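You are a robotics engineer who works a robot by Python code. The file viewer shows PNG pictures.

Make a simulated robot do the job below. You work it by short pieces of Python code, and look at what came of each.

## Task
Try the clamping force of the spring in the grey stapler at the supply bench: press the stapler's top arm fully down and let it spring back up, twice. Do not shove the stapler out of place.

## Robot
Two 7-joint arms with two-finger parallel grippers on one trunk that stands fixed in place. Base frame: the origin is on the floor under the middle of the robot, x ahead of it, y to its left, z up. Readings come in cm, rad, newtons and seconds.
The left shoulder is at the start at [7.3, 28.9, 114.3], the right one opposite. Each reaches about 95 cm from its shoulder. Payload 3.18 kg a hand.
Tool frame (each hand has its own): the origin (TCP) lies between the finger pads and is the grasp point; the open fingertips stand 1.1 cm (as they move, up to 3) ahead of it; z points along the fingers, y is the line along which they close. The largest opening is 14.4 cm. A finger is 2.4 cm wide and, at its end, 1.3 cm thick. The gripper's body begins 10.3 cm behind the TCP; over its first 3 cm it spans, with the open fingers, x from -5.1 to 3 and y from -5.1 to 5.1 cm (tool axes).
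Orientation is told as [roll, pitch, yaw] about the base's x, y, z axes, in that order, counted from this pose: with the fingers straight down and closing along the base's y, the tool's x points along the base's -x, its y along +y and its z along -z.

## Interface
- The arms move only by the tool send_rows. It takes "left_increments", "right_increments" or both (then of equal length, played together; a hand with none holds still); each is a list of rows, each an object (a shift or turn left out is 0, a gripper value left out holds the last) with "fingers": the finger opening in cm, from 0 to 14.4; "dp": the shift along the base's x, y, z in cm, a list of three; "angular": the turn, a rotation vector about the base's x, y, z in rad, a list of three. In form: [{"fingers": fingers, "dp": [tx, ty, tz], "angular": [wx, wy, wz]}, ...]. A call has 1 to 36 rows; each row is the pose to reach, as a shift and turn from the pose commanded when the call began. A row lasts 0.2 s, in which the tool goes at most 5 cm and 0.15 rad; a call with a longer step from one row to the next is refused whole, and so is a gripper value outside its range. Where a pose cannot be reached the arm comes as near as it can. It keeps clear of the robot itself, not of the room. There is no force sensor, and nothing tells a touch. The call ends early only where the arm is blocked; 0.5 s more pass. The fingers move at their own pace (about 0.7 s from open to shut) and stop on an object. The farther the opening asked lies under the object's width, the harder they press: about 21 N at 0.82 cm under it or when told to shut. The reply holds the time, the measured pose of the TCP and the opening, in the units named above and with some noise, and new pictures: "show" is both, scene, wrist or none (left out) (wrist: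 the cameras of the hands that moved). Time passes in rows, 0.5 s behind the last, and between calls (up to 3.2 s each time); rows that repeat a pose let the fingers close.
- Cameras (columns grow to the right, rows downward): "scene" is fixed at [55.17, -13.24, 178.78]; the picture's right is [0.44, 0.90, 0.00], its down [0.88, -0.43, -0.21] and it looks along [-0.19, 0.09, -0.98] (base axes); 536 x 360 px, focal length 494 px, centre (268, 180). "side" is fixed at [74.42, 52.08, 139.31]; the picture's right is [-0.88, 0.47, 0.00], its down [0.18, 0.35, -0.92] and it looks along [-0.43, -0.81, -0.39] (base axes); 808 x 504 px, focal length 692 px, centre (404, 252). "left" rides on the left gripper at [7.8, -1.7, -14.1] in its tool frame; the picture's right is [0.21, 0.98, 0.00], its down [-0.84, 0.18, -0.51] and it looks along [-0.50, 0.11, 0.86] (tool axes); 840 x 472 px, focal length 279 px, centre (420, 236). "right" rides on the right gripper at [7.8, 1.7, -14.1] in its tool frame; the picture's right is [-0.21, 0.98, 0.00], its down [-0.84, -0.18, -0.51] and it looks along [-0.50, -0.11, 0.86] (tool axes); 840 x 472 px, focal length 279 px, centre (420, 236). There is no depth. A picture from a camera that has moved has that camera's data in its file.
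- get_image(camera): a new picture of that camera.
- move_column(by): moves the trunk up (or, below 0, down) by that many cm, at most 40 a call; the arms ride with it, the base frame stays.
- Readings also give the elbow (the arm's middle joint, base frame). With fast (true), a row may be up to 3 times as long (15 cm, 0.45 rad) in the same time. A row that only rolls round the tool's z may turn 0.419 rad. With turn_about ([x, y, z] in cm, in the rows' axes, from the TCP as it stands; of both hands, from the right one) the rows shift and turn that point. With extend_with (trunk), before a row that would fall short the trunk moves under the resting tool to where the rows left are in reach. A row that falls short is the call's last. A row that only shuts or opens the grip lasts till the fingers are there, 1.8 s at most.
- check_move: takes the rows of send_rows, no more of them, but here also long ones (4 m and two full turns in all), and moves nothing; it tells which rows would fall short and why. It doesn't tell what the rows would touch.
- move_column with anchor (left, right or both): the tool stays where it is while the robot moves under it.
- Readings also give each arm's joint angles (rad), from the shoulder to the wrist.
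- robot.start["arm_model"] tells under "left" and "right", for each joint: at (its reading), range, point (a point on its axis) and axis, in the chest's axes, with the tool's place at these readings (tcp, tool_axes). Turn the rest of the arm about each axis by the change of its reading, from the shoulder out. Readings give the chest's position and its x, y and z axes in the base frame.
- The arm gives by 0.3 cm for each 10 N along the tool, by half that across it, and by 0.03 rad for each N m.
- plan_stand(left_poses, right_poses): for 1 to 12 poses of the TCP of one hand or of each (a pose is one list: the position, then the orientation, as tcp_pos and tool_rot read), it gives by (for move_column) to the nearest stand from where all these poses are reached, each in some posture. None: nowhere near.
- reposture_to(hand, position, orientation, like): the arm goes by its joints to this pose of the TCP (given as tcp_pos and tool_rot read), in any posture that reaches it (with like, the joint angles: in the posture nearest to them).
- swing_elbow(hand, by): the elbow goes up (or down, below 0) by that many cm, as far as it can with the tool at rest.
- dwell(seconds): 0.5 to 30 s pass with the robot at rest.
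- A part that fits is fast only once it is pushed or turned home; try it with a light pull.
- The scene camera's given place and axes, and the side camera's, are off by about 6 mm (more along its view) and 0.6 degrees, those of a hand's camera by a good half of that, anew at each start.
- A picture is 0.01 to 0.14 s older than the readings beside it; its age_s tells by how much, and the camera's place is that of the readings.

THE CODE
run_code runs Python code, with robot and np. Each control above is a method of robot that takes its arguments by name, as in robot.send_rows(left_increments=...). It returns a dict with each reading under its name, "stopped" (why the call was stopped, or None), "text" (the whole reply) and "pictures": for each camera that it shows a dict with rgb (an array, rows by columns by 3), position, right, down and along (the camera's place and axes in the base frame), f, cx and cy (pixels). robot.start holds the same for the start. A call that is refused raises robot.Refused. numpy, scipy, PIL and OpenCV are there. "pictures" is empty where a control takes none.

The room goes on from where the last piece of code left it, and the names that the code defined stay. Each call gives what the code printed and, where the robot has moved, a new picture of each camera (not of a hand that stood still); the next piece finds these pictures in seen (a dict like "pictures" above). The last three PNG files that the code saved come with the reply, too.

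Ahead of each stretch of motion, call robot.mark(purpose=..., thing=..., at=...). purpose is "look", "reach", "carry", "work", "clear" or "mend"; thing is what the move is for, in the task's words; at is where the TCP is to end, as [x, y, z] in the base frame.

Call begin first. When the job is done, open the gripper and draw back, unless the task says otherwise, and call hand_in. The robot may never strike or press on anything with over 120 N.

Request:
begin()

```text
The code runs in /workdir/runs/start0.
t: 0.0
left_tcp_pos: [39.61, 13.73, 122.54]
left_tool_rot: [0.0, 0.0, 0.0]
left_gripper_width: 14.36
left_joint angles: [2.402, 0.534, -1.466, 1.791, -1.712, 2.353, -2.616]
left_elbow: [31.58, 44.75, 136.27]
right_tcp_pos: [35.79, -21.66, 122.93]
right_tool_rot: [0.001, 0.0, -0.002]
right_gripper_width: 14.38
right_joint angles: [2.47, 0.756, -1.47, 1.944, -1.714, 2.454, -2.728]
right_elbow: [27.38, -51.57, 134.82]
trunk travel left (down, up): [-22.5, 14.4]
chest position: [5.32, 0.04, 114.49]
chest axes: [[0.9938, -0.0004, -0.1115], [0.0004, 1.0, 0.0], [0.1115, 0.0, 0.9938]]
at 0 s; pictures: scene, right, left, side
```

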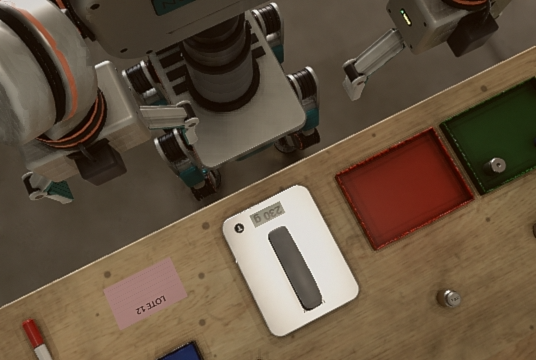

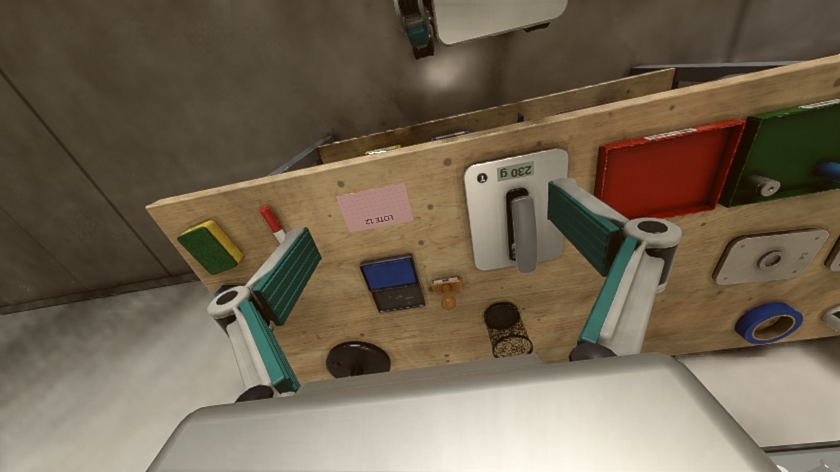

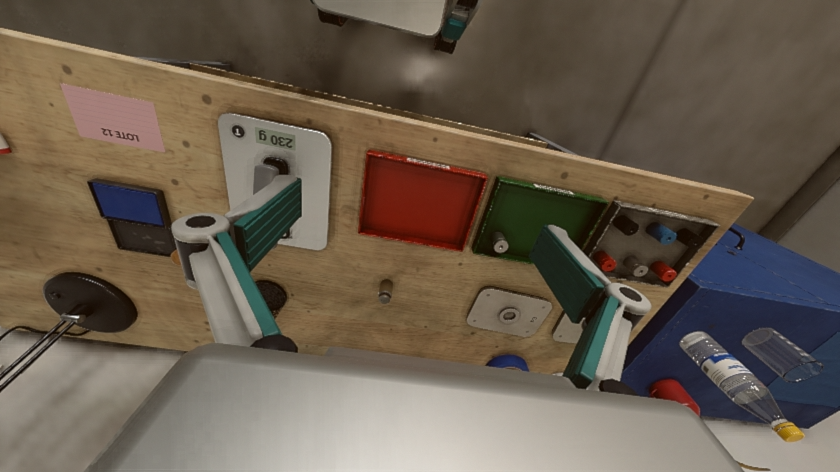

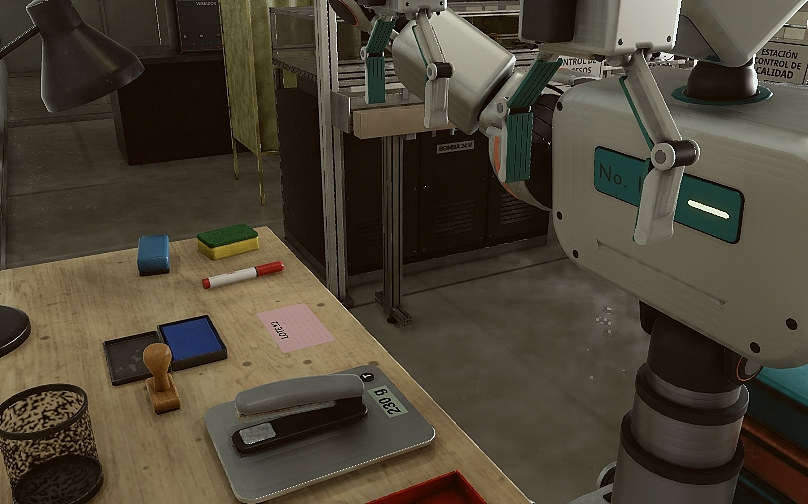

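```python
from PIL import Image
import numpy as np
S=robot.start
print(S.keys())
P=S['pictures']
for k,p in P.items():
    print(k,{a:(np.round(b,4).tolist() if a!='rgb' else b.shape) for a,b in p.items()})
def crop(p,box,s,name):
    im=Image.fromarray(p['rgb']).crop(box); im=im.resize((im.width*s,im.height*s),Image.BICUBIC); im.save(name)
crop(P['side'],(190,350,450,504),5,'a.png')
crop(P['scene'],(210,170,380,350),5,'b.png')
crop(P['right'],(450,135,590,290),6,'c.png')
print(S['arm_model'])
```

```text
dict_keys(['stopped', 'text', 't', 'left_tcp_pos', 'left_tool_rot', 'left_gripper_width', 'left_joint angles', 'left_elbow', 'right_tcp_pos', 'right_tool_rot', 'right_gripper_width', 'right_joint angles', 'right_elbow', 'trunk travel left (down, up)', 'chest position', 'chest axes', 'pictures', 'arm_model'])
scene {'position': [55.17, -13.24, 178.78], 'right': [0.4423, 0.8969, 0.0], 'down': [0.8775, -0.4328, -0.2066], 'along': [-0.1853, 0.0914, -0.9784], 'f': 494.5, 'cx': 268.0, 'cy': 180.0, 'age_s': 0.024, 'rgb': (360, 536, 3)}
right {'position': [28.06, -20.13, 136.89], 'right': [0.2096, 0.9778, 0.0001], 'down': [0.843, -0.1808, 0.5067], 'along': [0.4955, -0.1061, -0.8621], 'f': 279.4, 'cx': 420.0, 'cy': 236.0, 'age_s': 0.044, 'rgb': (472, 840, 3)}
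left {'position': [31.78, 12.31, 136.64], 'right': [-0.2089, 0.9779, -0.0013], 'down': [0.8435, 0.1807, 0.506], 'along': [0.495, 0.1046, -0.8625], 'f': 279.4, 'cx': 420.0, 'cy': 236.0, 'age_s': 0.021, 'rgb': (472, 840, 3)}
side {'position': [74.42, 52.08, 139.31], 'right': [-0.8843, 0.4668, 0.0], 'down': [0.1827, 0.346, -0.9203], 'along': [-0.4296, -0.8138, -0.3913], 'f': 692.4, 'cx': 404.0, 'cy': 252.0, 'age_s': 0.02, 'rgb': (504, 808, 3)}
{'left': {'at': [2.40175, 0.53407, -1.46538, 1.79018, -1.71252, 2.35253, -2.61677], 'range': [[-1.15192, 2.96706], [-0.40143, 2.56563], [-2.56563, 2.56563], [0.03491, 2.51327], [-2.86234, 2.86234], [-2.86234, 2.86234], [-3.00197, 3.00197]], 'point': [[2.0, 21.56, 0.0], [2.0, 28.86, 0.0], [8.34, 34.42, 6.94], [23.95, 44.71, 24.53], [27.31, 35.51, 29.96], [30.3, 13.89, 36.72], [30.91, 13.88, 31.25]], 'axis': [[0.0, -1.0, 0.0], [-0.7386, 0.0, 0.6742], [-0.5803, -0.5091, -0.6357], [0.7706, -0.0906, -0.6308], [-0.131, 0.9462, -0.2959], [0.3749, 0.7506, 0.5441], [-0.1111, 0.0015, 0.9938]], 'slides': [False, False, False, False, False, False, False], 'tcp': [33.09, 13.85, 11.77], 'tool_axes': [[-0.9938, -0.0012, -0.1111], [-0.001, 1.0, -0.0016], [0.1111, -0.0015, -0.9938]]}, 'right': {'at': [2.46894, 0.75643, -1.46904, 1.94395, -1.71339, 2.45358, -2.72743], 'range': [[-1.15192, 2.96706], [-0.40143, 2.56563], [-2.56563, 2.56563], [0.03491, 2.51327], [-2.86234, 2.86234], [-2.86234, 2.86234], [-3.00197, 3.00197]], 'point': [[2.0, -21.56, 0.0], [2.0, -28.86, 0.0], [6.95, -36.35, 6.21], [19.58, -51.58, 22.57], [22.98, -42.82, 28.66], [26.57, -21.71, 36.63], [27.18, -21.71, 31.17]], 'axis': [[0.0, -1.0, 0.0], [0.7821, 0.0, -0.6231], [0.4532, -0.6863, 0.5688], [-0.8215, -0.0738, 0.5654], [0.157, 0.9239, 0.3488], [-0.2902, 0.7929, -0.5358], [0.1114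, 0.0001, -0.9938]], 'slides': [False, False, False, False, False, False, False], 'tcp': [29.37, -21.7, 11.69], 'tool_axes': [[-0.9938, 0.0005, -0.1114], [0.0005, 1.0, 0.0002], [0.1114, 0.0001, -0.9938]]}}
at 0 s; pictures: a.png, b.png, c.png
```

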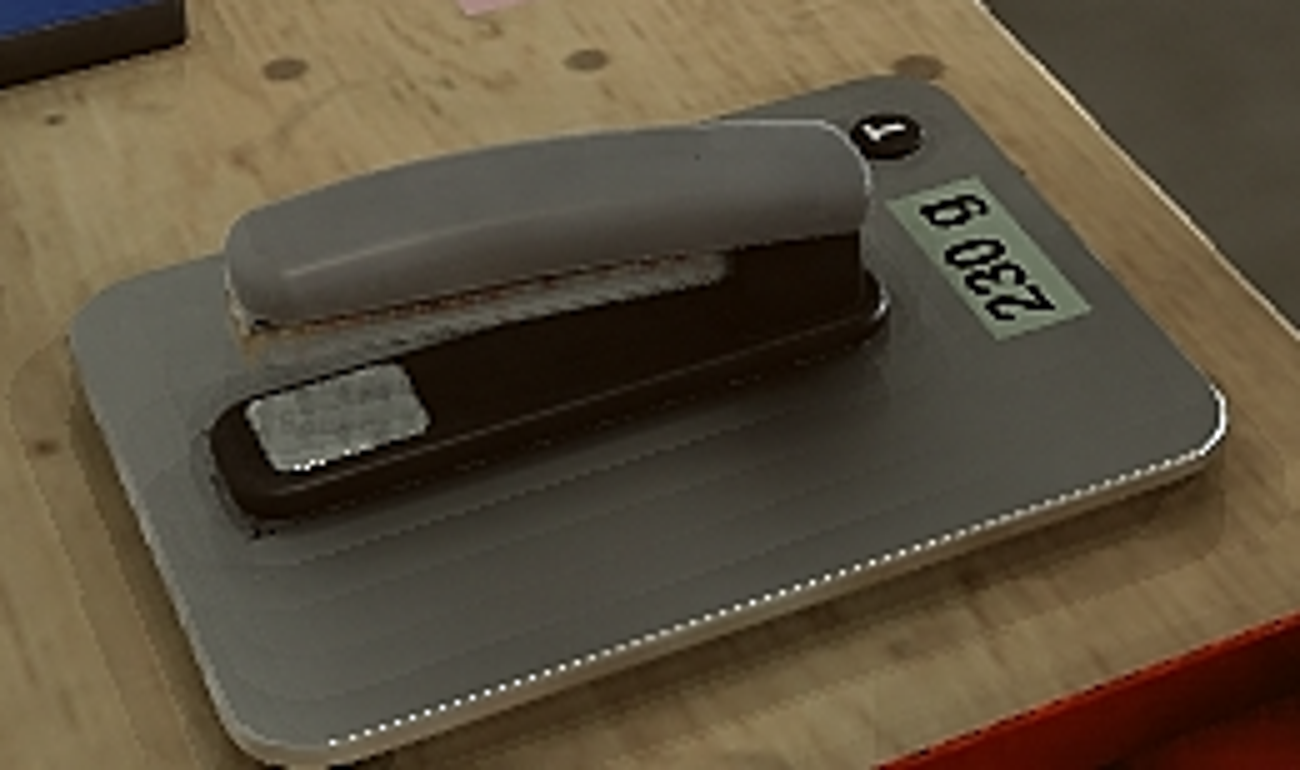

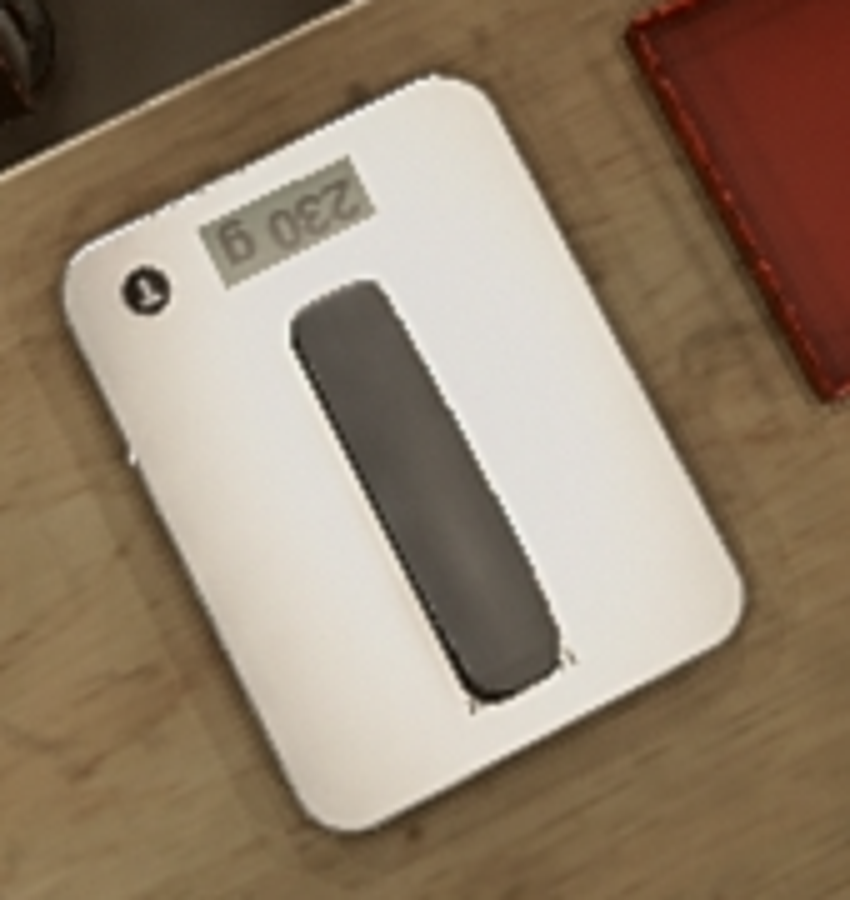

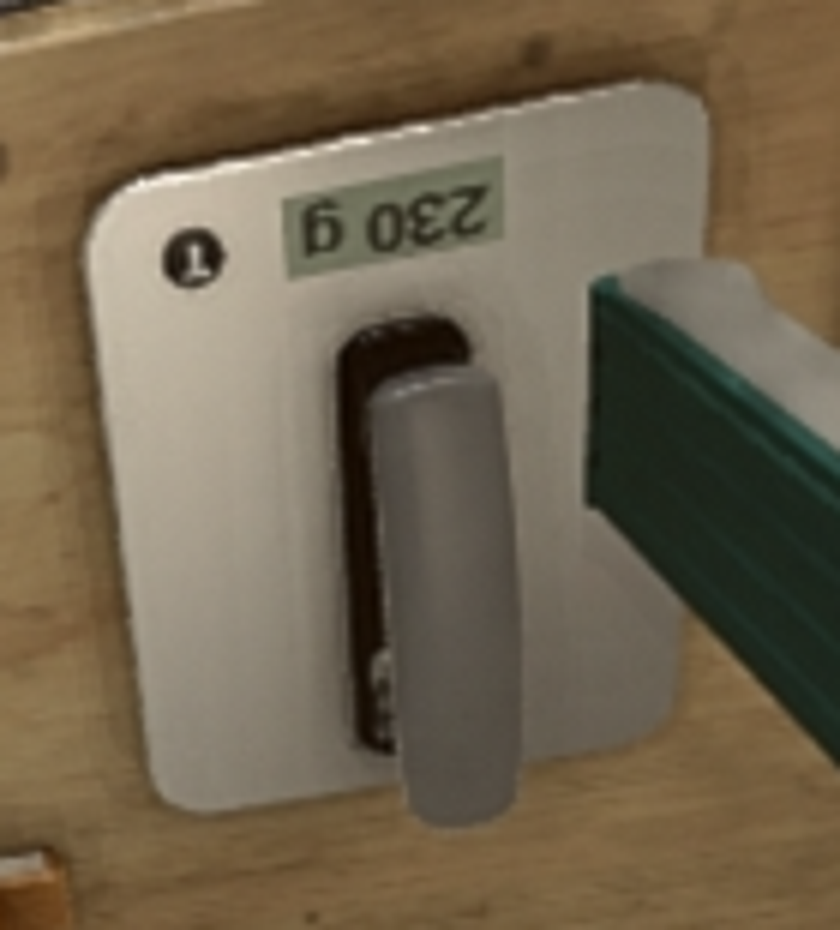

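```python
def ray(p,u,v):
    d=np.array(p['along'])+np.array(p['right'])*(u-p['cx'])/p['f']+np.array(p['down'])*(v-p['cy'])/p['f']
    return np.array(p['position']),d/np.linalg.norm(d)
def proj(p,X):
    d=np.array(X)-np.array(p['position']); z=d@np.array(p['along'])
    return np.array([p['cx']+p['f']*(d@np.array(p['right']))/z,p['cy']+p['f']*(d@np.array(p['down']))/z])
def tri(obs):
    A=np.zeros((3,3));b=np.zeros(3)
    for p,u,v in obs:
        o,d=ray(p,u,v);M=np.eye(3)-np.outer(d,d);A+=M;b+=M@o
    X=np.linalg.solve(A,b)
    return X,[np.round(proj(p,X)-[u,v],1).tolist() for p,u,v in obs]
def onz(p,u,v,z):
    o,d=ray(p,u,v);return o+d*(z-o[2])/d[2]
sd=lambda x,y:(P['side'],190+x/5,350+y/5)
sc=lambda x,y:(P['scene'],210+x/5,170+y/5)
rt=lambda x,y:(P['right'],450+x/6,135+y/6)
for n,o in dict(T=[sd(886,135),sc(146,290),rt(193,259)],B=[sd(977,176),sc(198,229),rt(282,199)],A=[sd(887,202),sc(226,290),rt(288,280)],C=[sd(1092,311),sc(351,155),rt(503,155)],D=[sd(998,340),sc(376,213),rt(504,239)],
   nose=[sd(240,262),sc(520,680),rt(463,822)],rear=[sd(850,140),sc(335,292),rt(432,385)]).items():
    X,e=tri(o);print(n,X.round(2),e)
crop(P['left'],(205,100,345,260),6,'a.png')
```

```text
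T [ 44.72 -13.39  92.44] [[1.6, -1.5], [1.6, 2.0], [-0.8, -1.3]]
B [ 43.55 -10.84  92.4 ] [[1.2, -1.4], [1.4, 1.8], [-0.6, -1.4]]
A [ 45.9  -10.87  92.39] [[1.3, -1.4], [1.5, 1.7], [-0.7, -1.2]]
C [43.6  -4.92 92.33] [[1.4, -1.5], [1.0, 2.2], [-0.0, -1.6]]
D [45.9  -4.99 92.35] [[1.7, -1.9], [1.6, 2.3], [-0.5, -1.7]]
nose [61.68 -8.09 97.57] [[1.5, -1.0], [1.1, 1.3], [-0.5, -0.6]]
rear [48.   -8.02 96.35] [[1.9, -0.9], [0.1, 2.5], [0.8, -1.2]]
at 0 s; pictures: a.png
```

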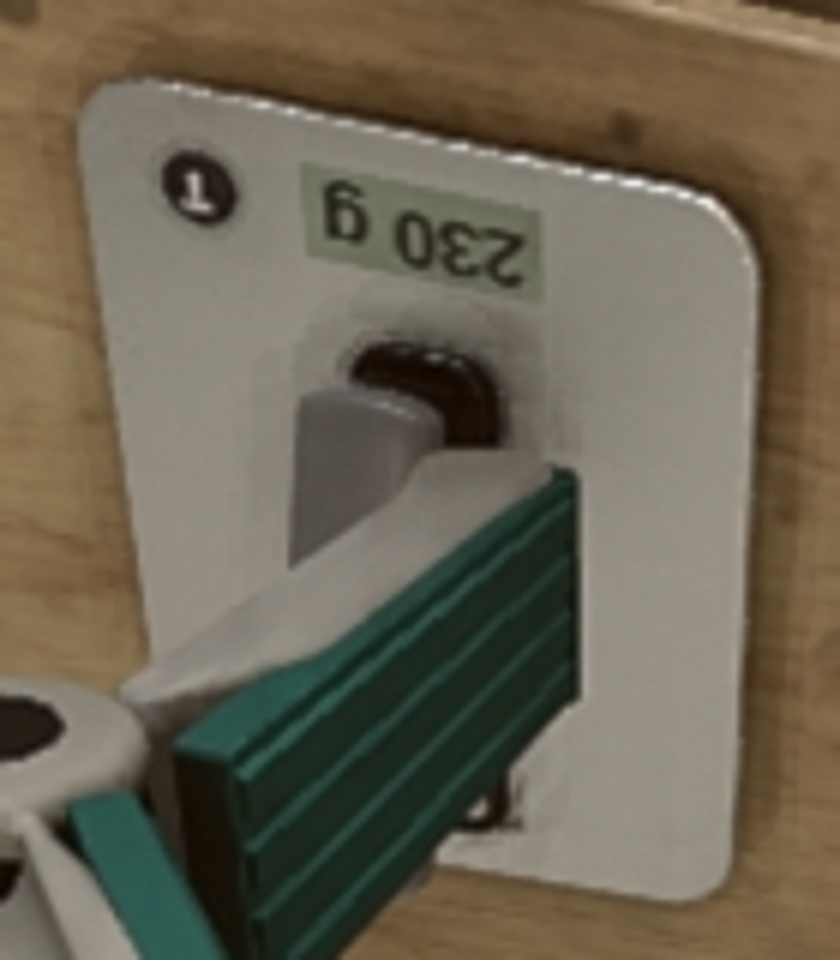

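```python
lf=lambda x,y:(P['left'],205+x/6,100+y/6)
F=dict(T=[sd(886,135),sc(146,290),rt(193,259),lf(199,189)],B=[sd(977,176),sc(198,229),rt(282,199),lf(301,162)],A=[sd(887,202),sc(226,290),rt(288,280),lf(308,255)],C=[sd(1092,311),sc(351,155),rt(503,155),lf(541,211)],D=[sd(998,340),sc(376,213),rt(504,239),lf(542,302)])
for n,o in F.items():
    X,e=tri(o);print(n,X.round(2),e, tri(o[2:])[0].round(2))
def ony(p,u,v,y):
    o,d=ray(p,u,v);return o+d*(y-o[1])/d[1]
print('far silhouette')
for x,y in [(230,240),(250,212),(300,190),(400,163),(500,143),(600,130),(700,122),(800,121),(850,135)]:
    print((x,y),ony(*sd(x,y),-9.2).round(2))
print('near highlights')
for x,y in [(290,273),(400,248),(500,226),(255,320),(400,298),(600,262),(860,228),(255,362),(400,338),(290,468),(428,428),(270,518),(870,335)]:
    print((x,y),ony(*sd(x,y),-6.7).round(2))
for x,y in [(292,330),(385,285),(455,680),(560,640),(520,690),(335,292)]:
    print((x,y),onz(*sc(x,y),97).round(2))
for x,y in [(372,410),(498,385),(403,790),(520,780),(463,826)]:
    print((x,y),onz(*rt(x,y),97).round(2))
ims=[robot.get_image(camera='side') for i in range(1)]
print(ims[0].keys())
```

```text
T [ 44.83 -13.26  92.39] [[1.2, -0.3], [2.5, 2.2], [0.0, -0.9], [-2.5, -2.1]] [ 45.19 -13.2   91.9 ]
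B [ 43.66 -10.72  92.34] [[0.9, -0.3], [2.3, 2.1], [0.2, -1.1], [-2.4, -2.0]] [ 44.01 -10.65  91.84]
A [ 45.99 -10.75  92.32] [[1.1, -0.2], [2.4, 1.9], [0.0, -0.9], [-2.3, -1.7]] [ 46.34 -10.66  91.85]
C [43.67 -4.81 92.3 ] [[1.2, -0.5], [1.8, 2.3], [0.6, -1.4], [-1.7, -1.5]] [44.   -4.75 91.84]
D [45.98 -4.86 92.3 ] [[1.5, -0.8], [2.4, 2.5], [0.2, -1.5], [-1.9, -1.5]] [46.35 -4.75 91.86]
far silhouette
(230, 240) [61.76 -9.2  97.31]
(250, 212) [61.28 -9.2  97.85]
(300, 190) [60.21 -9.2  98.05]
(400, 163) [58.06 -9.2  98.05]
(500, 143) [55.86 -9.2  97.87]
(600, 130) [53.61 -9.2  97.51]
(700, 122) [51.3  -9.2  97.01]
(800, 121) [48.92 -9.2  96.31]
(850, 135) [47.71 -9.2  95.57]
near highlights
(290, 273) [61.16 -6.7  97.87]
(400, 248) [58.88 -6.7  97.72]
(500, 226) [56.75 -6.7  97.57]
(255, 320) [61.96 -6.7  97.  ]
(400, 298) [58.98 -6.7  96.53]
(600, 262) [54.64 -6.7  95.98]
(860, 228) [48.62 -6.7  94.89]
(255, 362) [62.05 -6.7  96.  ]
(400, 338) [59.05 -6.7  95.56]
(290, 468) [61.58 -6.7  93.19]
(428, 428) [58.63 -6.7  93.13]
(270, 518) [62.1  -6.7  92.11]
(870, 335) [48.45 -6.7  91.98]
(292, 330) [48.18 -9.72 97.  ]
(385, 285) [48.21 -6.3  97.  ]
(455, 680) [60.55 -9.99 97.  ]
(560, 640) [60.93 -6.39 97.  ]
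(520, 690) [61.75 -8.26 97.  ]
(335, 292) [47.69 -7.89 97.  ]
(372, 410) [48.23 -9.87 97.  ]
(498, 385) [48.21 -6.68 97.  ]
(403, 790) [60.75 -9.54 97.  ]
(520, 780) [61.1  -6.16 97.  ]
(463, 826) [62.48 -7.83 97.  ]
dict_keys(['stopped', 'text', 'taken', 'pictures'])
at 0 s; pictures: none, as the robot has not moved
```

```python
print('lamp base',tri([(P['left'],90,303),(P['right'],358,362)]))
for y in (-15,-25,-35,-45):
    print(y,ony(P['side'],143,68,y).round(1),ony(P['side'],48,110,y).round(1),ony(P['side'],45,15,y).round(1))
print('pen cup',tri([(P['side'],42,412),(P['right'],512,347)]))
for h in ('left','right'):
    p0=np.array(S[h+'_tcp_pos'])
    rows=[{'dp':(np.array(t)-p0).tolist(),'fingers':0} for t in ([59.5,-7.9,104],[59.5,-7.9,100],[59.8,-7.9,96])]
    r=robot.check_move(**{h+'_increments':rows}); print(h,r['text'])
```

```text
lamp base (array([ 90.08175231, -50.24159174,  90.22424619]), [[1.6, -2.5], [0.0, 2.4]])
-15 [ 65.4 -15.  130.2] [ 73.7 -15.  127.2] [ 72.5 -15.  135. ]
-25 [ 64.1 -25.  128.9] [ 73.6 -25.  125.4] [ 72.2 -25.  134.3]
-35 [ 62.8 -35.  127.5] [ 73.5 -35.  123.6] [ 71.9 -35.  133.7]
-45 [ 61.4 -45.  126.1] [ 73.3 -45.  121.8] [ 71.6 -45.  133. ]
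pen cup (array([ 79.2245356 , -12.03210021,  99.52595762]), [[1.7, 1.4], [-0.2, 1.0]])
left every row is in reach
right every row is in reach
at 0 s; pictures: scene, side
```

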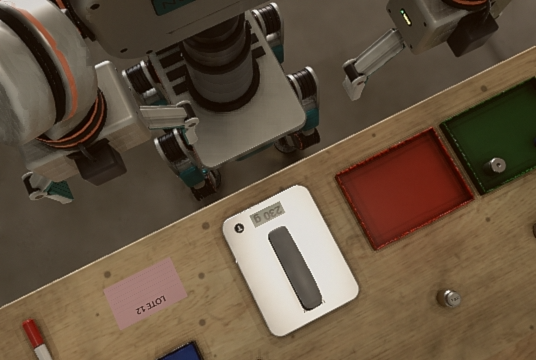

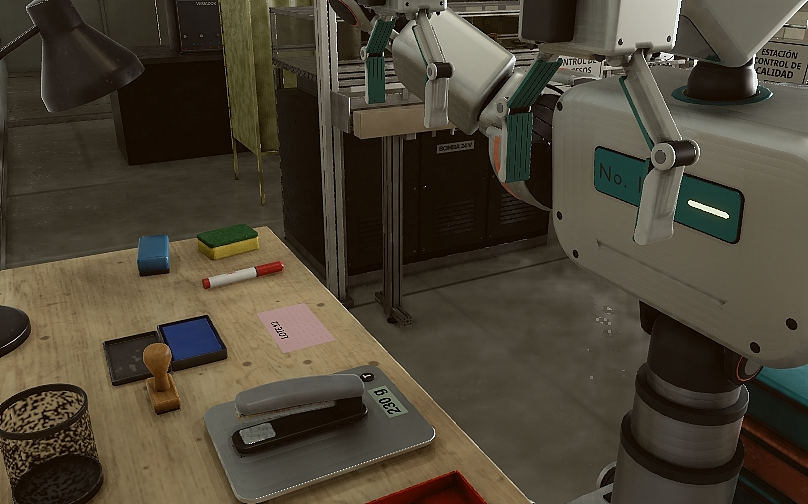

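```python
crop(P['left'],(0,260,160,410),6,'a.png')
crop(P['right'],(310,325,410,390),8,'b.png')
crop(P['side'],(0,0,170,130),5,'c.png')
```

```text
at 0 s; pictures: a.png, b.png, c.png
```

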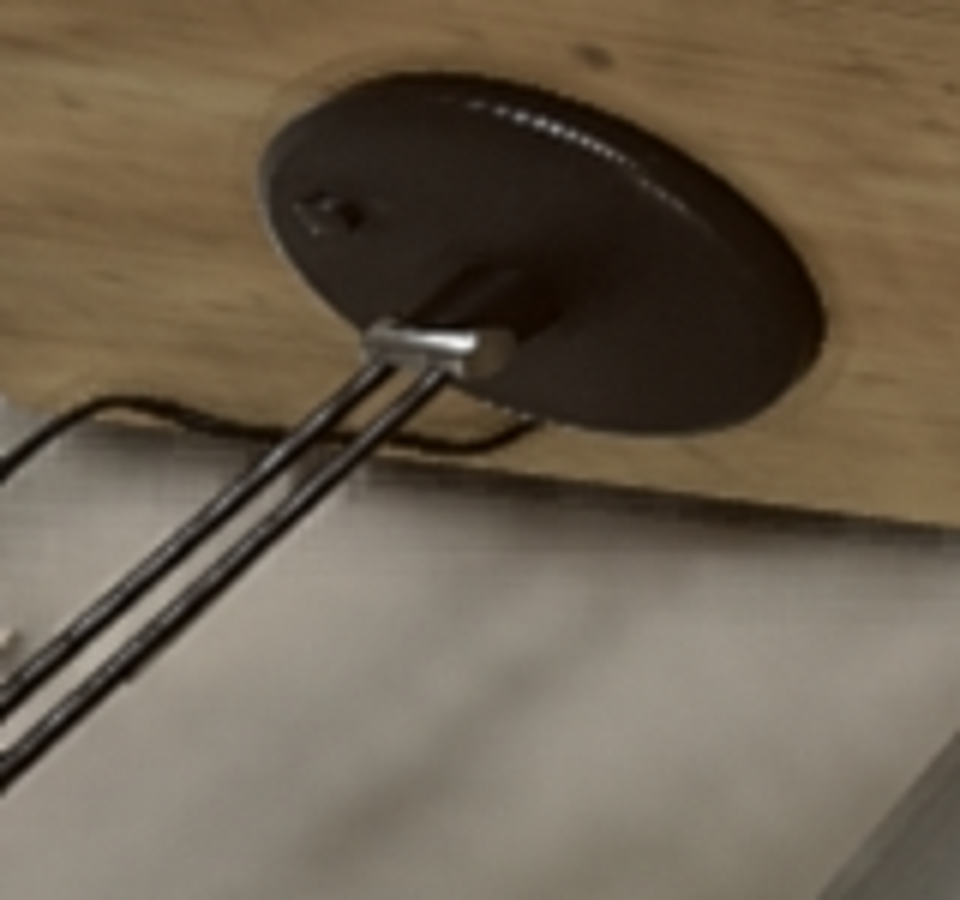

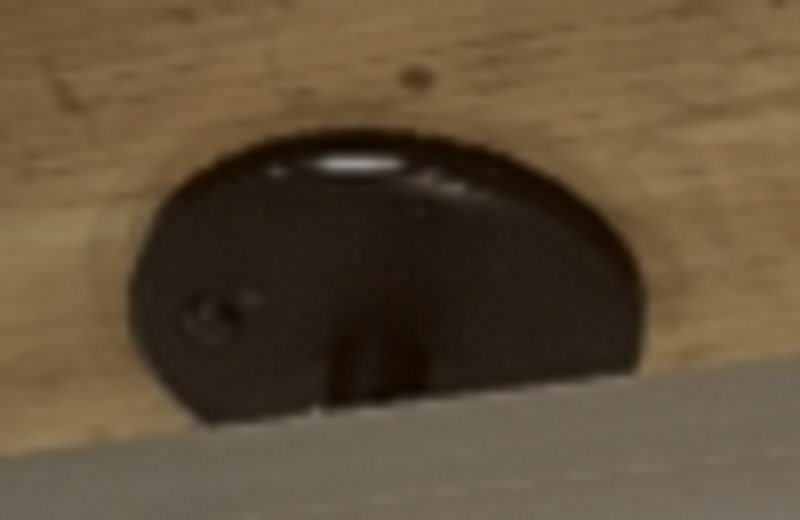

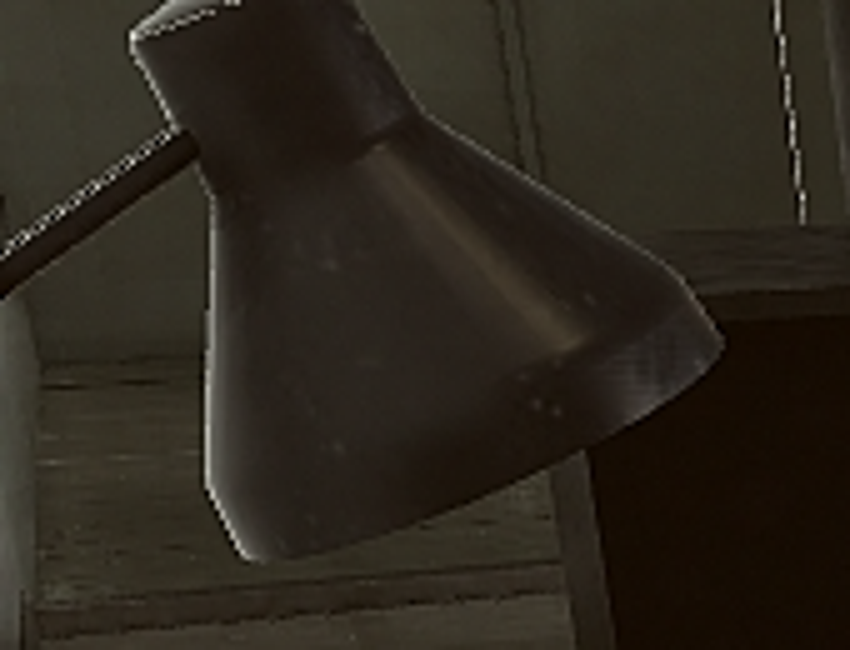

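```python
cmd=np.array(S['right_tcp_pos'])
tgt=np.array([59.6,-7.9,103.5])
robot.mark(purpose='reach',thing="grey stapler's top arm",at=tgt.tolist())
N=13;rows=[]
c1=np.array([tgt[0]-3,tgt[1]-1.5,116.0])
for i in range(1,N+1):
    t=i/N;s=t*t*(3-2*t)
    p=(1-s)**2*cmd+2*s*(1-s)*c1+s*s*tgt
    rows.append({'dp':(p-cmd).tolist(),'fingers':max(0,14.4*(1-i/7))})
print(np.linalg.norm(np.diff([[0,0,0]]+[r['dp'] for r in rows],axis=0),axis=1).round(1))
r=robot.send_rows(right_increments=rows,show='both');print(r['text'])
cmd=tgt.copy()
sp=robot.get_image(camera='side')['pictures']['side']
crop(sp,(190,300,450,504),5,'a.png')
```

```text
[0.8 2.3 3.3 4.  4.2 4.2 3.9 3.5 3.  2.4 1.9 1.2 0.4]
t: 3.1
left_tcp_pos: [39.6, 13.74, 122.55]
left_tool_rot: [0.0, 0.0, 0.0]
left_gripper_width: 14.36
left_joint angles: [2.395, 0.534, -1.466, 1.792, -1.712, 2.347, -2.613]
left_elbow: [32.0, 44.67, 136.29]
right_tcp_pos: [59.65, -8.08, 103.44]
right_tool_rot: [0.001, -0.002, 0.0]
right_gripper_width: 0.0
right_joint angles: [1.993, 0.29, -1.651, 1.379, -1.946, 2.009, -2.719]
right_elbow: [41.29, -36.42, 125.59]
right joints allow a turn about the tool's z of: [6.109, -0.175]
trunk travel left (down, up): [-22.5, 14.4]
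chest position: [5.25, -0.02, 114.73]
chest axes: [[0.9942, 0.0, -0.1075], [0.0, 1.0, 0.0], [0.1075, 0.0, 0.9942]]
at 3 s; pictures: scene, right, side, a.png
```

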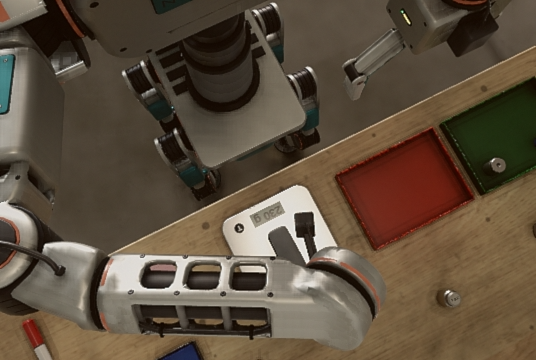

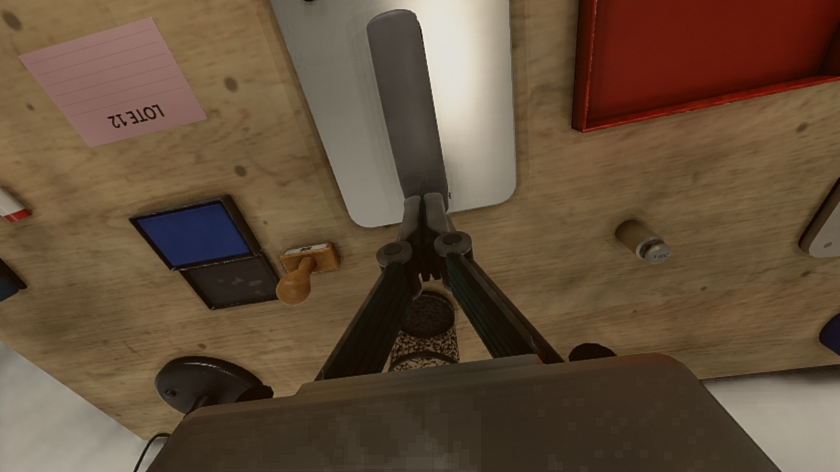

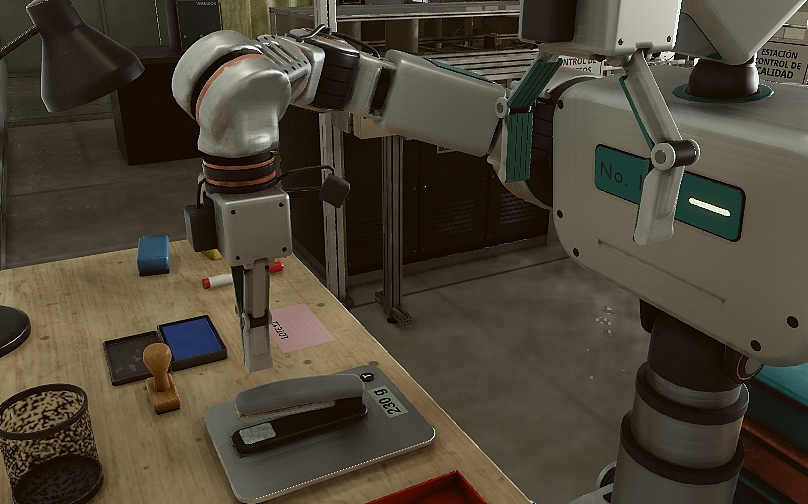

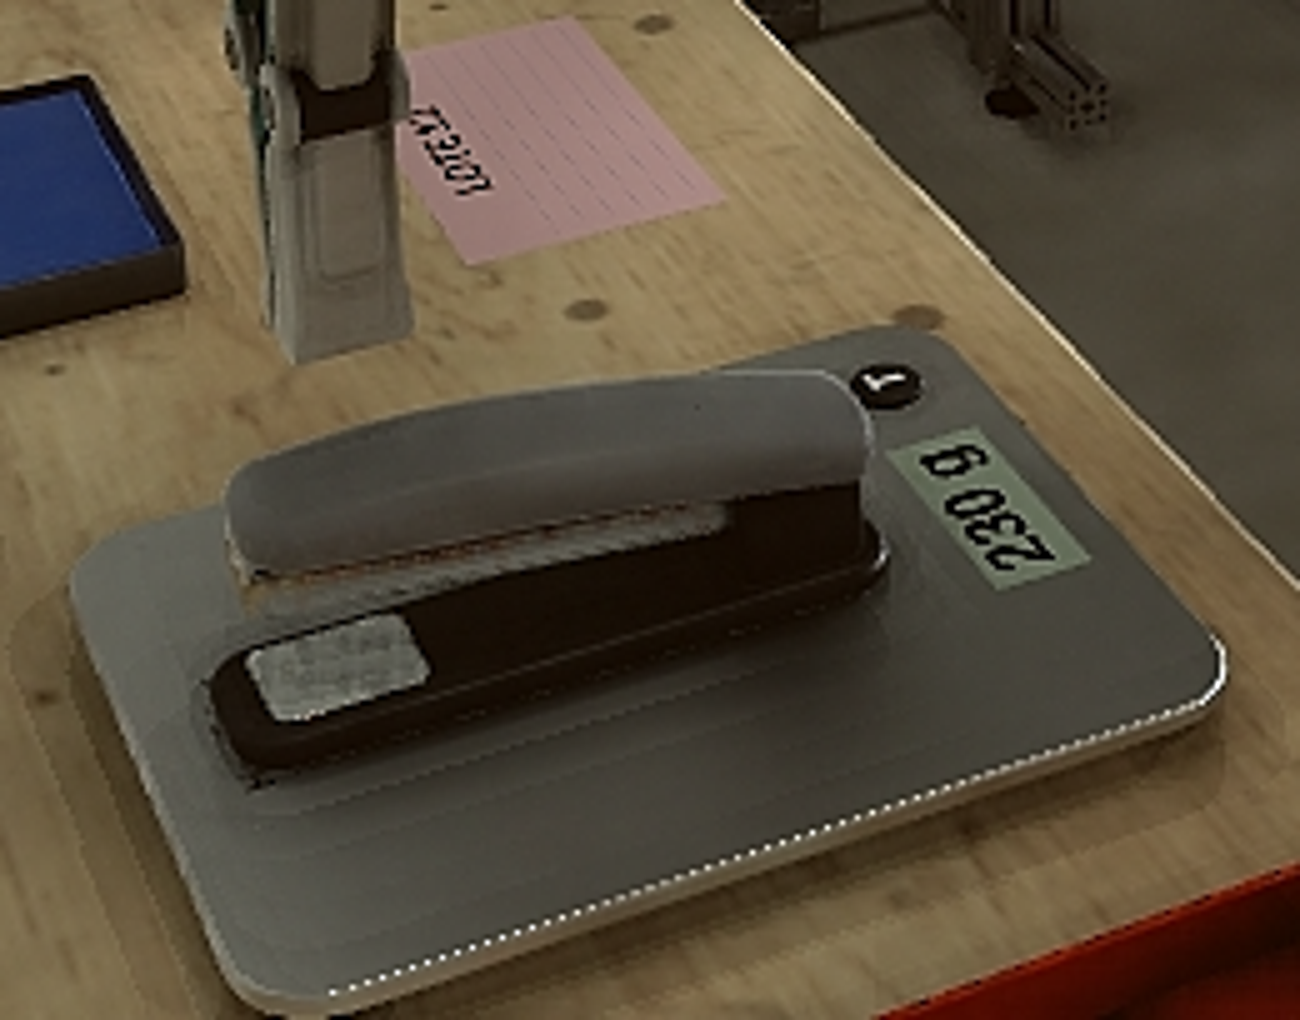

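```python
sd2=lambda x,y:(sp,190+x/5,300+y/5)
for x,y in [(297,363),(413,335)]: print(ony(*sd2(x,y),-7.0).round(2))
print(proj(sp,r['right_tcp_pos']),(proj(sp,r['right_tcp_pos'])-[190,300])*5)
w=seen['right']; print({a:b for a,b in w.items() if a!='rgb'})
crop(w,(340,0,500,260),4,'a.png')
for u,v,z in [(367,27,96),(420,22,96),(385,120,97.3),(436,115,97.3),(402,185,97.4),(446,180,97.4),(407,197,101.2),(441,193,101.2)]:
    print((u,v),onz(w,u,v,z).round(2))
```

```text
[ 60.62  -7.   101.32]
[ 58.24  -7.   101.26]
[253.99941931 346.83716756] [319.99709654 234.18583782]
{'position': array([ 51.84,  -6.41, 117.58]), 'right': array([ 0.2069,  0.9783, -0.0019]), 'down': array([ 0.8422, -0.1771,  0.5092]), 'along': array([ 0.4979, -0.107 , -0.8606]), 'f': 279.4, 'cx': 420.0, 'cy': 236.0, 'age_s': 0.016}
(367, 27) [48.86 -9.19 96.  ]
(420, 22) [49.3  -5.92 96.  ]
(385, 120) [54.15 -9.36 97.3 ]
(436, 115) [54.56 -5.93 97.3 ]
(402, 185) [58.84 -9.32 97.4 ]
(446, 180) [59.14 -6.   97.4 ]
(407, 197) [ 58.36  -8.66 101.2 ]
(441, 193) [ 58.53  -6.52 101.2 ]
at 3 s; pictures: a.png
```

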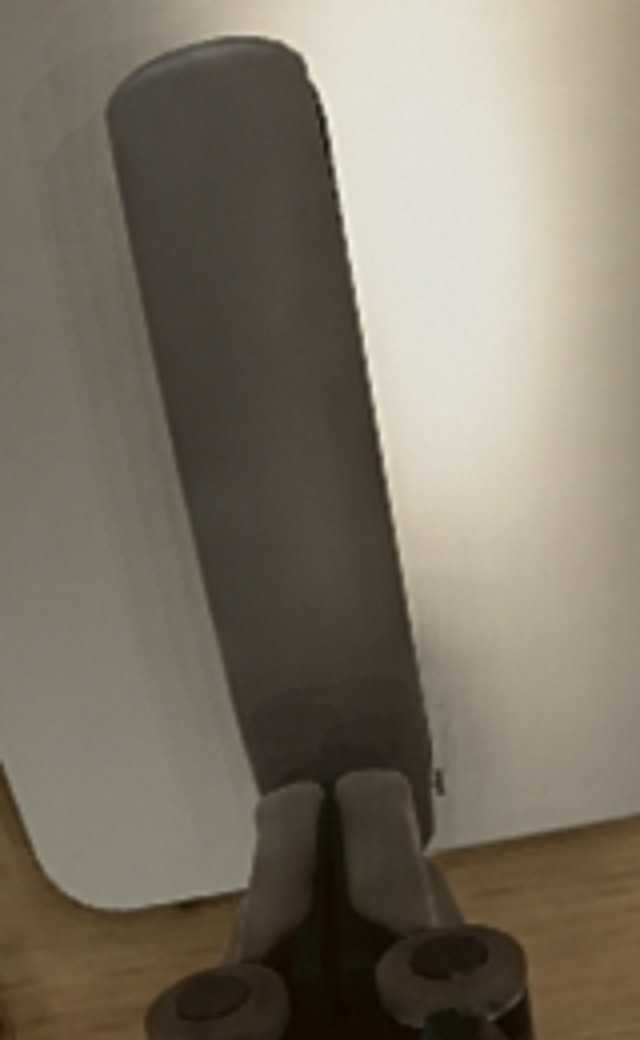

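```python
def path(pts):
    global cmd
    rows=[{'dp':(np.array(p)-cmd).tolist()} for p in pts]
    r=robot.send_rows(right_increments=rows)
    cmd=np.array(pts[-1],float)
    print(r['stopped'],r['t'],r['right_tcp_pos'],r['right_tool_rot'],r['right_gripper_width'])
    return r
def look(name):
    p=robot.get_image(camera='side')['pictures']['side']; crop(p,(190,330,450,504),5,name); return p
robot.mark(purpose='work',thing="press the grey stapler's top arm fully down (first time)",at=[60.4,-7.95,97.6])
r=path([[59.8,-7.95,102.8],[60.05,-7.95,101.6],[60.15,-7.95,100.6],[60.2,-7.95,99.9],[60.25,-7.95,99.3],[60.3,-7.95,98.7],[60.35,-7.95,98.2],[60.4,-7.95,97.9]])
p1=look('a.png')
```

```text
None 5.0 [60.5, -8.05, 98.72] [0.003, -0.003, 0.0] 0.0
at 5 s; pictures: scene, right, side, a.png
```

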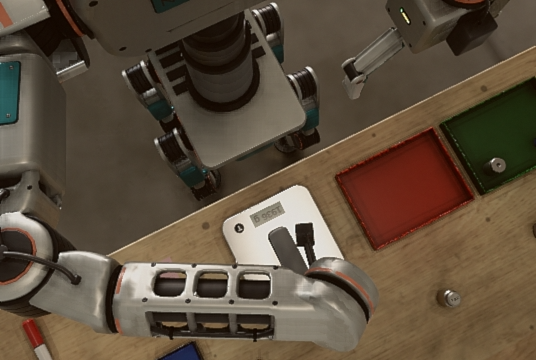

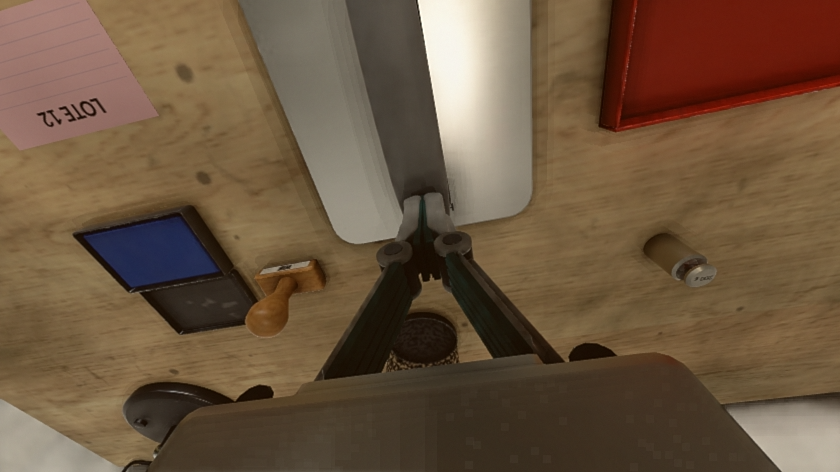

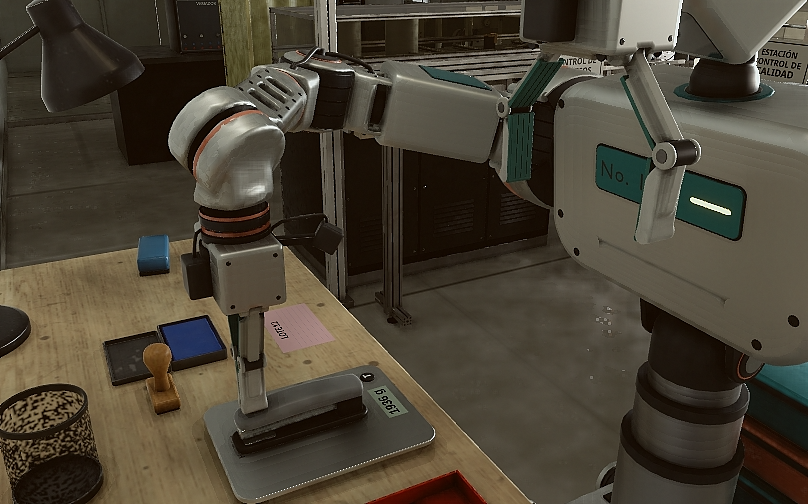

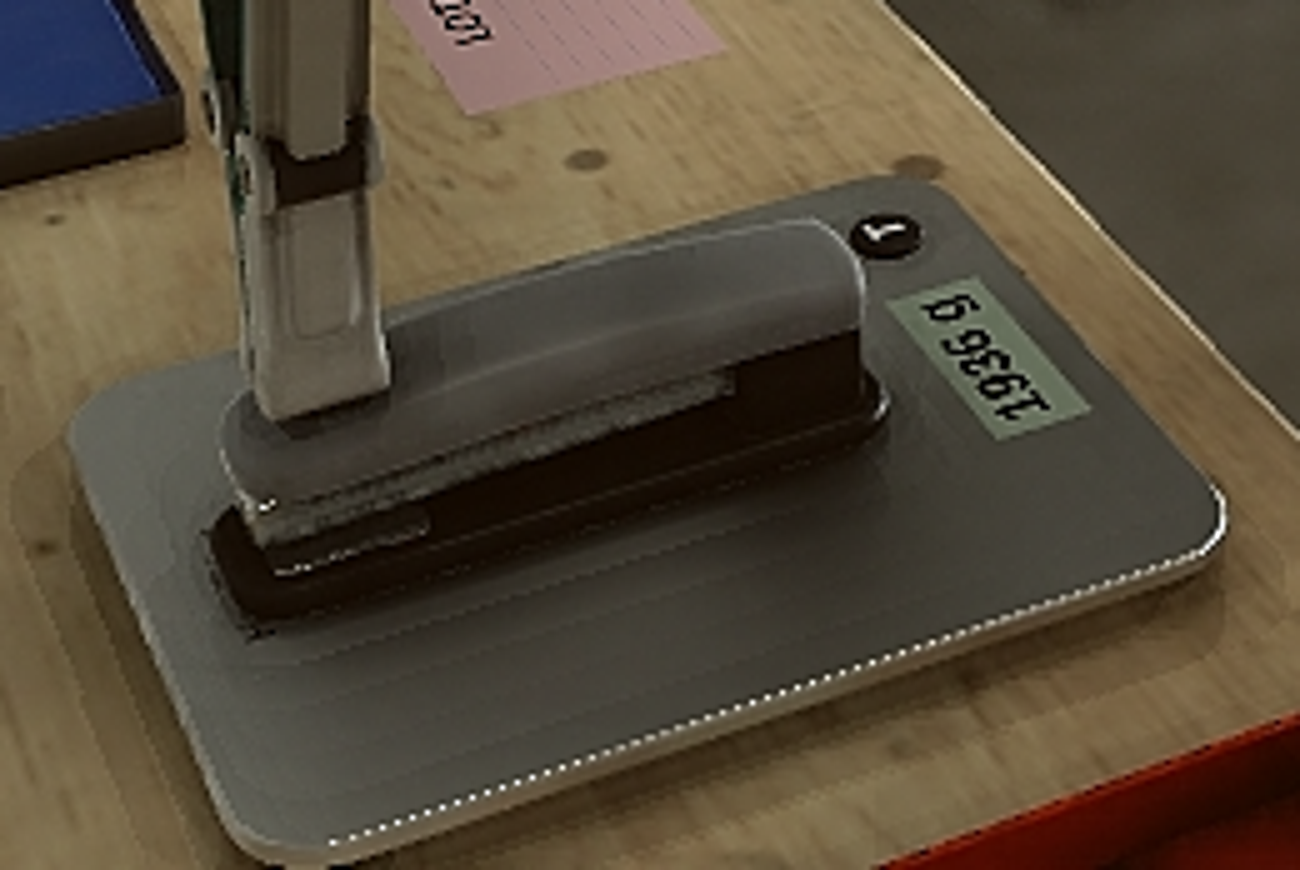

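```python
r=path([[60.4,-7.95,97.5],[60.42,-7.95,97.1],[60.42,-7.95,96.8]])
p2=look('a.png')
crop(p1,(222,395,292,465),12,'b.png');crop(p2,(222,395,292,465),12,'c.png')
```

```text
None 5.9 [60.5, -8.04, 98.69] [0.005, -0.002, 0.0] 0.0
at 6 s; pictures: scene, side, a.png, b.png, c.png
```

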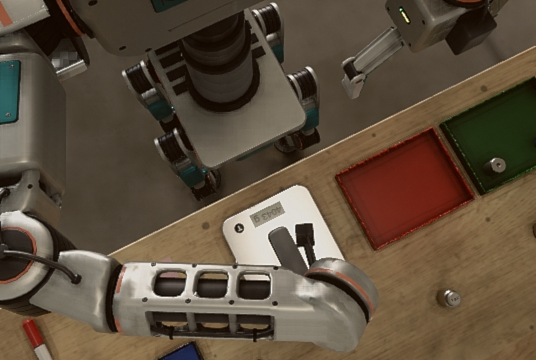

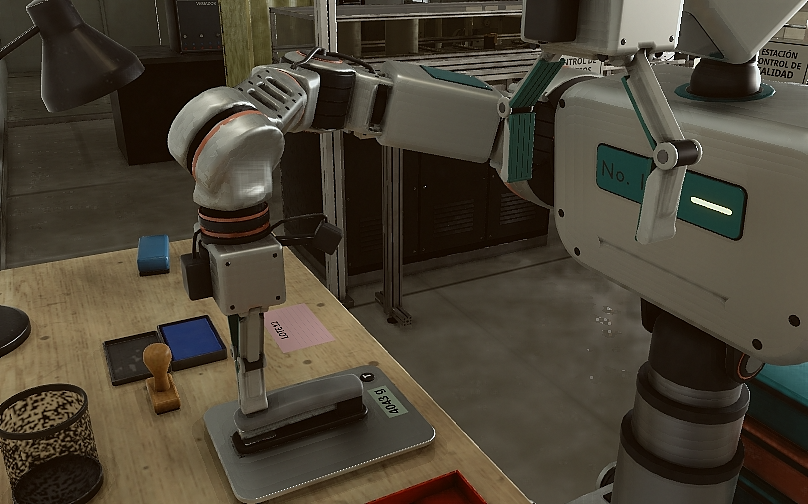

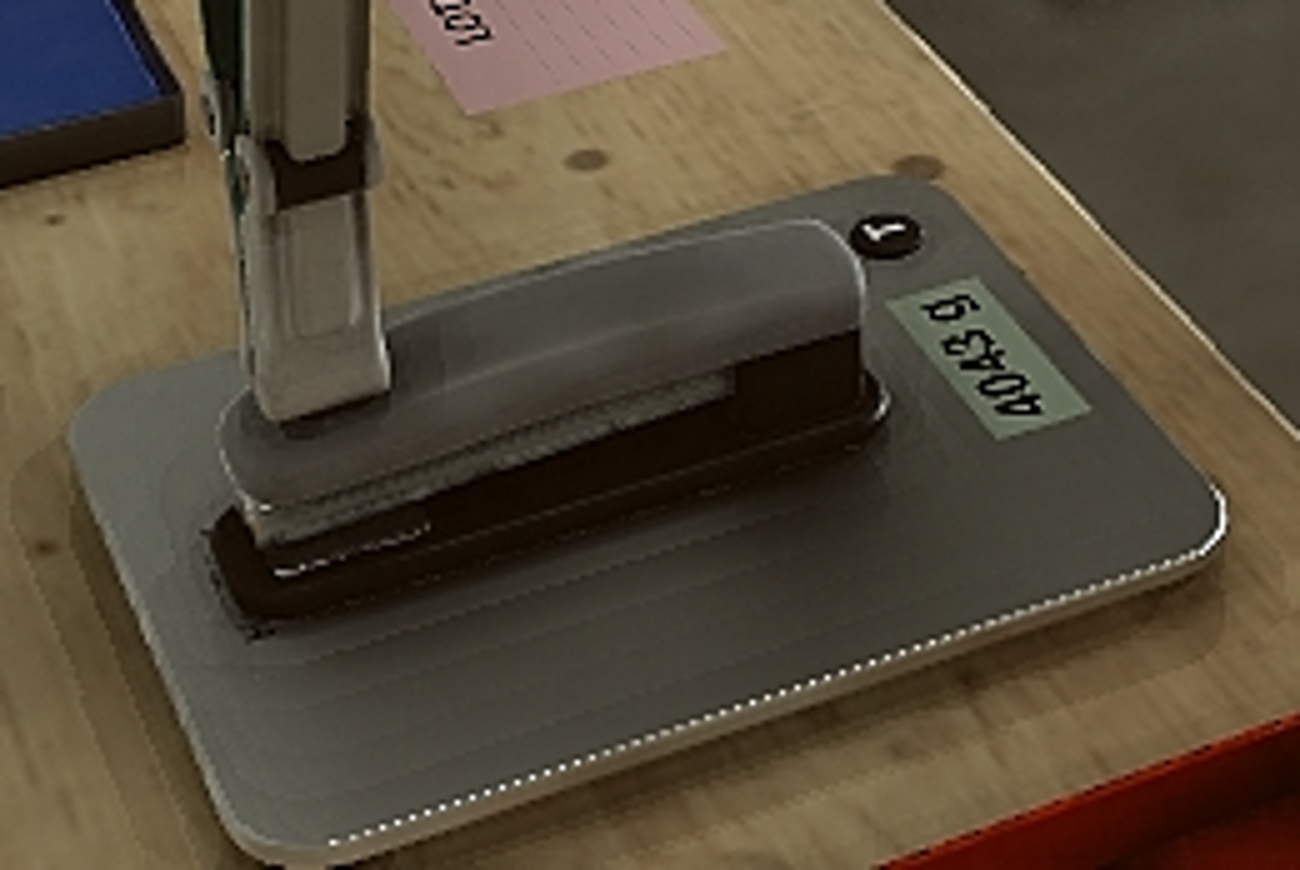

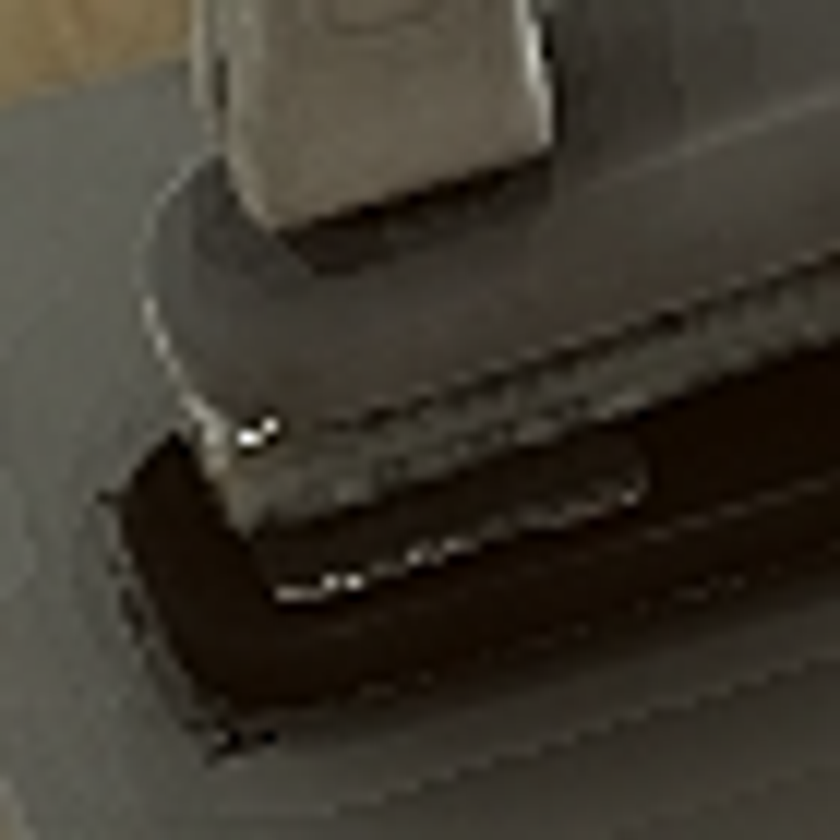

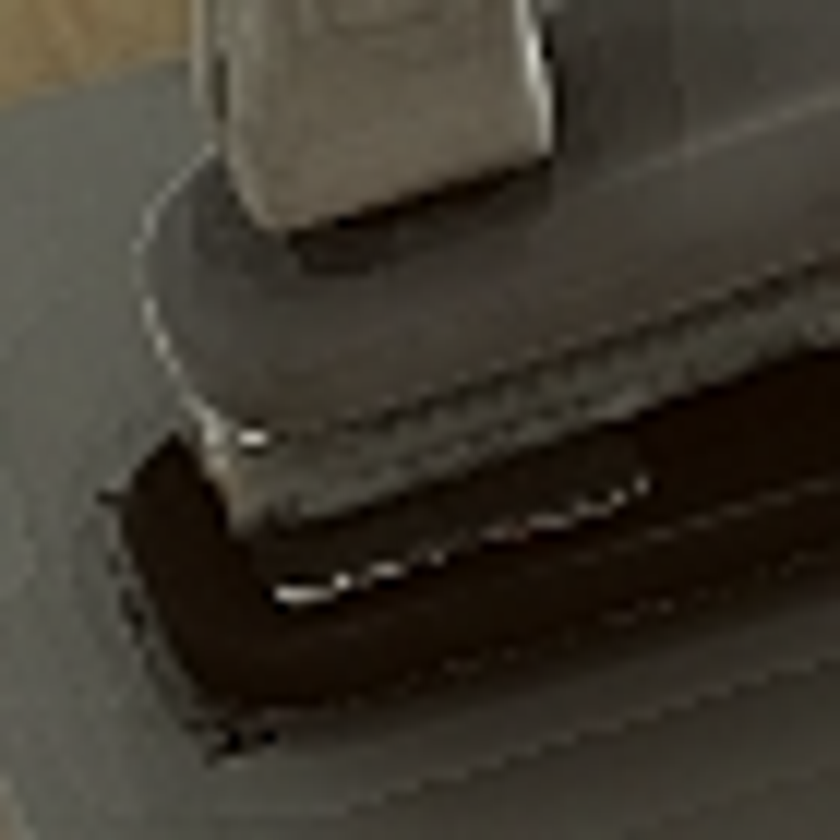

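```python
from PIL import ImageOps
def gam(p,box,s,name,g=0.5):
    a=(255*(p['rgb']/255.)**g).astype(np.uint8); im=Image.fromarray(a).crop(box); im.resize((im.width*s,im.height*s),Image.BICUBIC).save(name)
acc=np.mean([robot.get_image(camera='side')['pictures']['side']['rgb'] for i in range(6)],axis=0)
gam({'rgb':acc},(225,365,375,465),9,'a.png',0.55)
gam(P['side'],(225,365,375,465),9,'b.png',0.55)
sd3=lambda x,y:(p2,190+x/5,330+y/5)
for x,y in [(262,550),(420,503),(730,395)]: print('mag',ony(*sd3(x,y),-7.0).round(2))
for x,y in [(280,574),(428,527)]: print('anvil',ony(*sd3(x,y),-6.8).round(2))
```

```text
mag [62.04 -7.   93.6 ]
mag [58.68 -7.   93.58]
mag [51.63 -7.   93.93]
anvil [61.78 -6.8  93.04]
anvil [58.6  -6.8  93.07]
at 6 s; pictures: a.png, b.png
```

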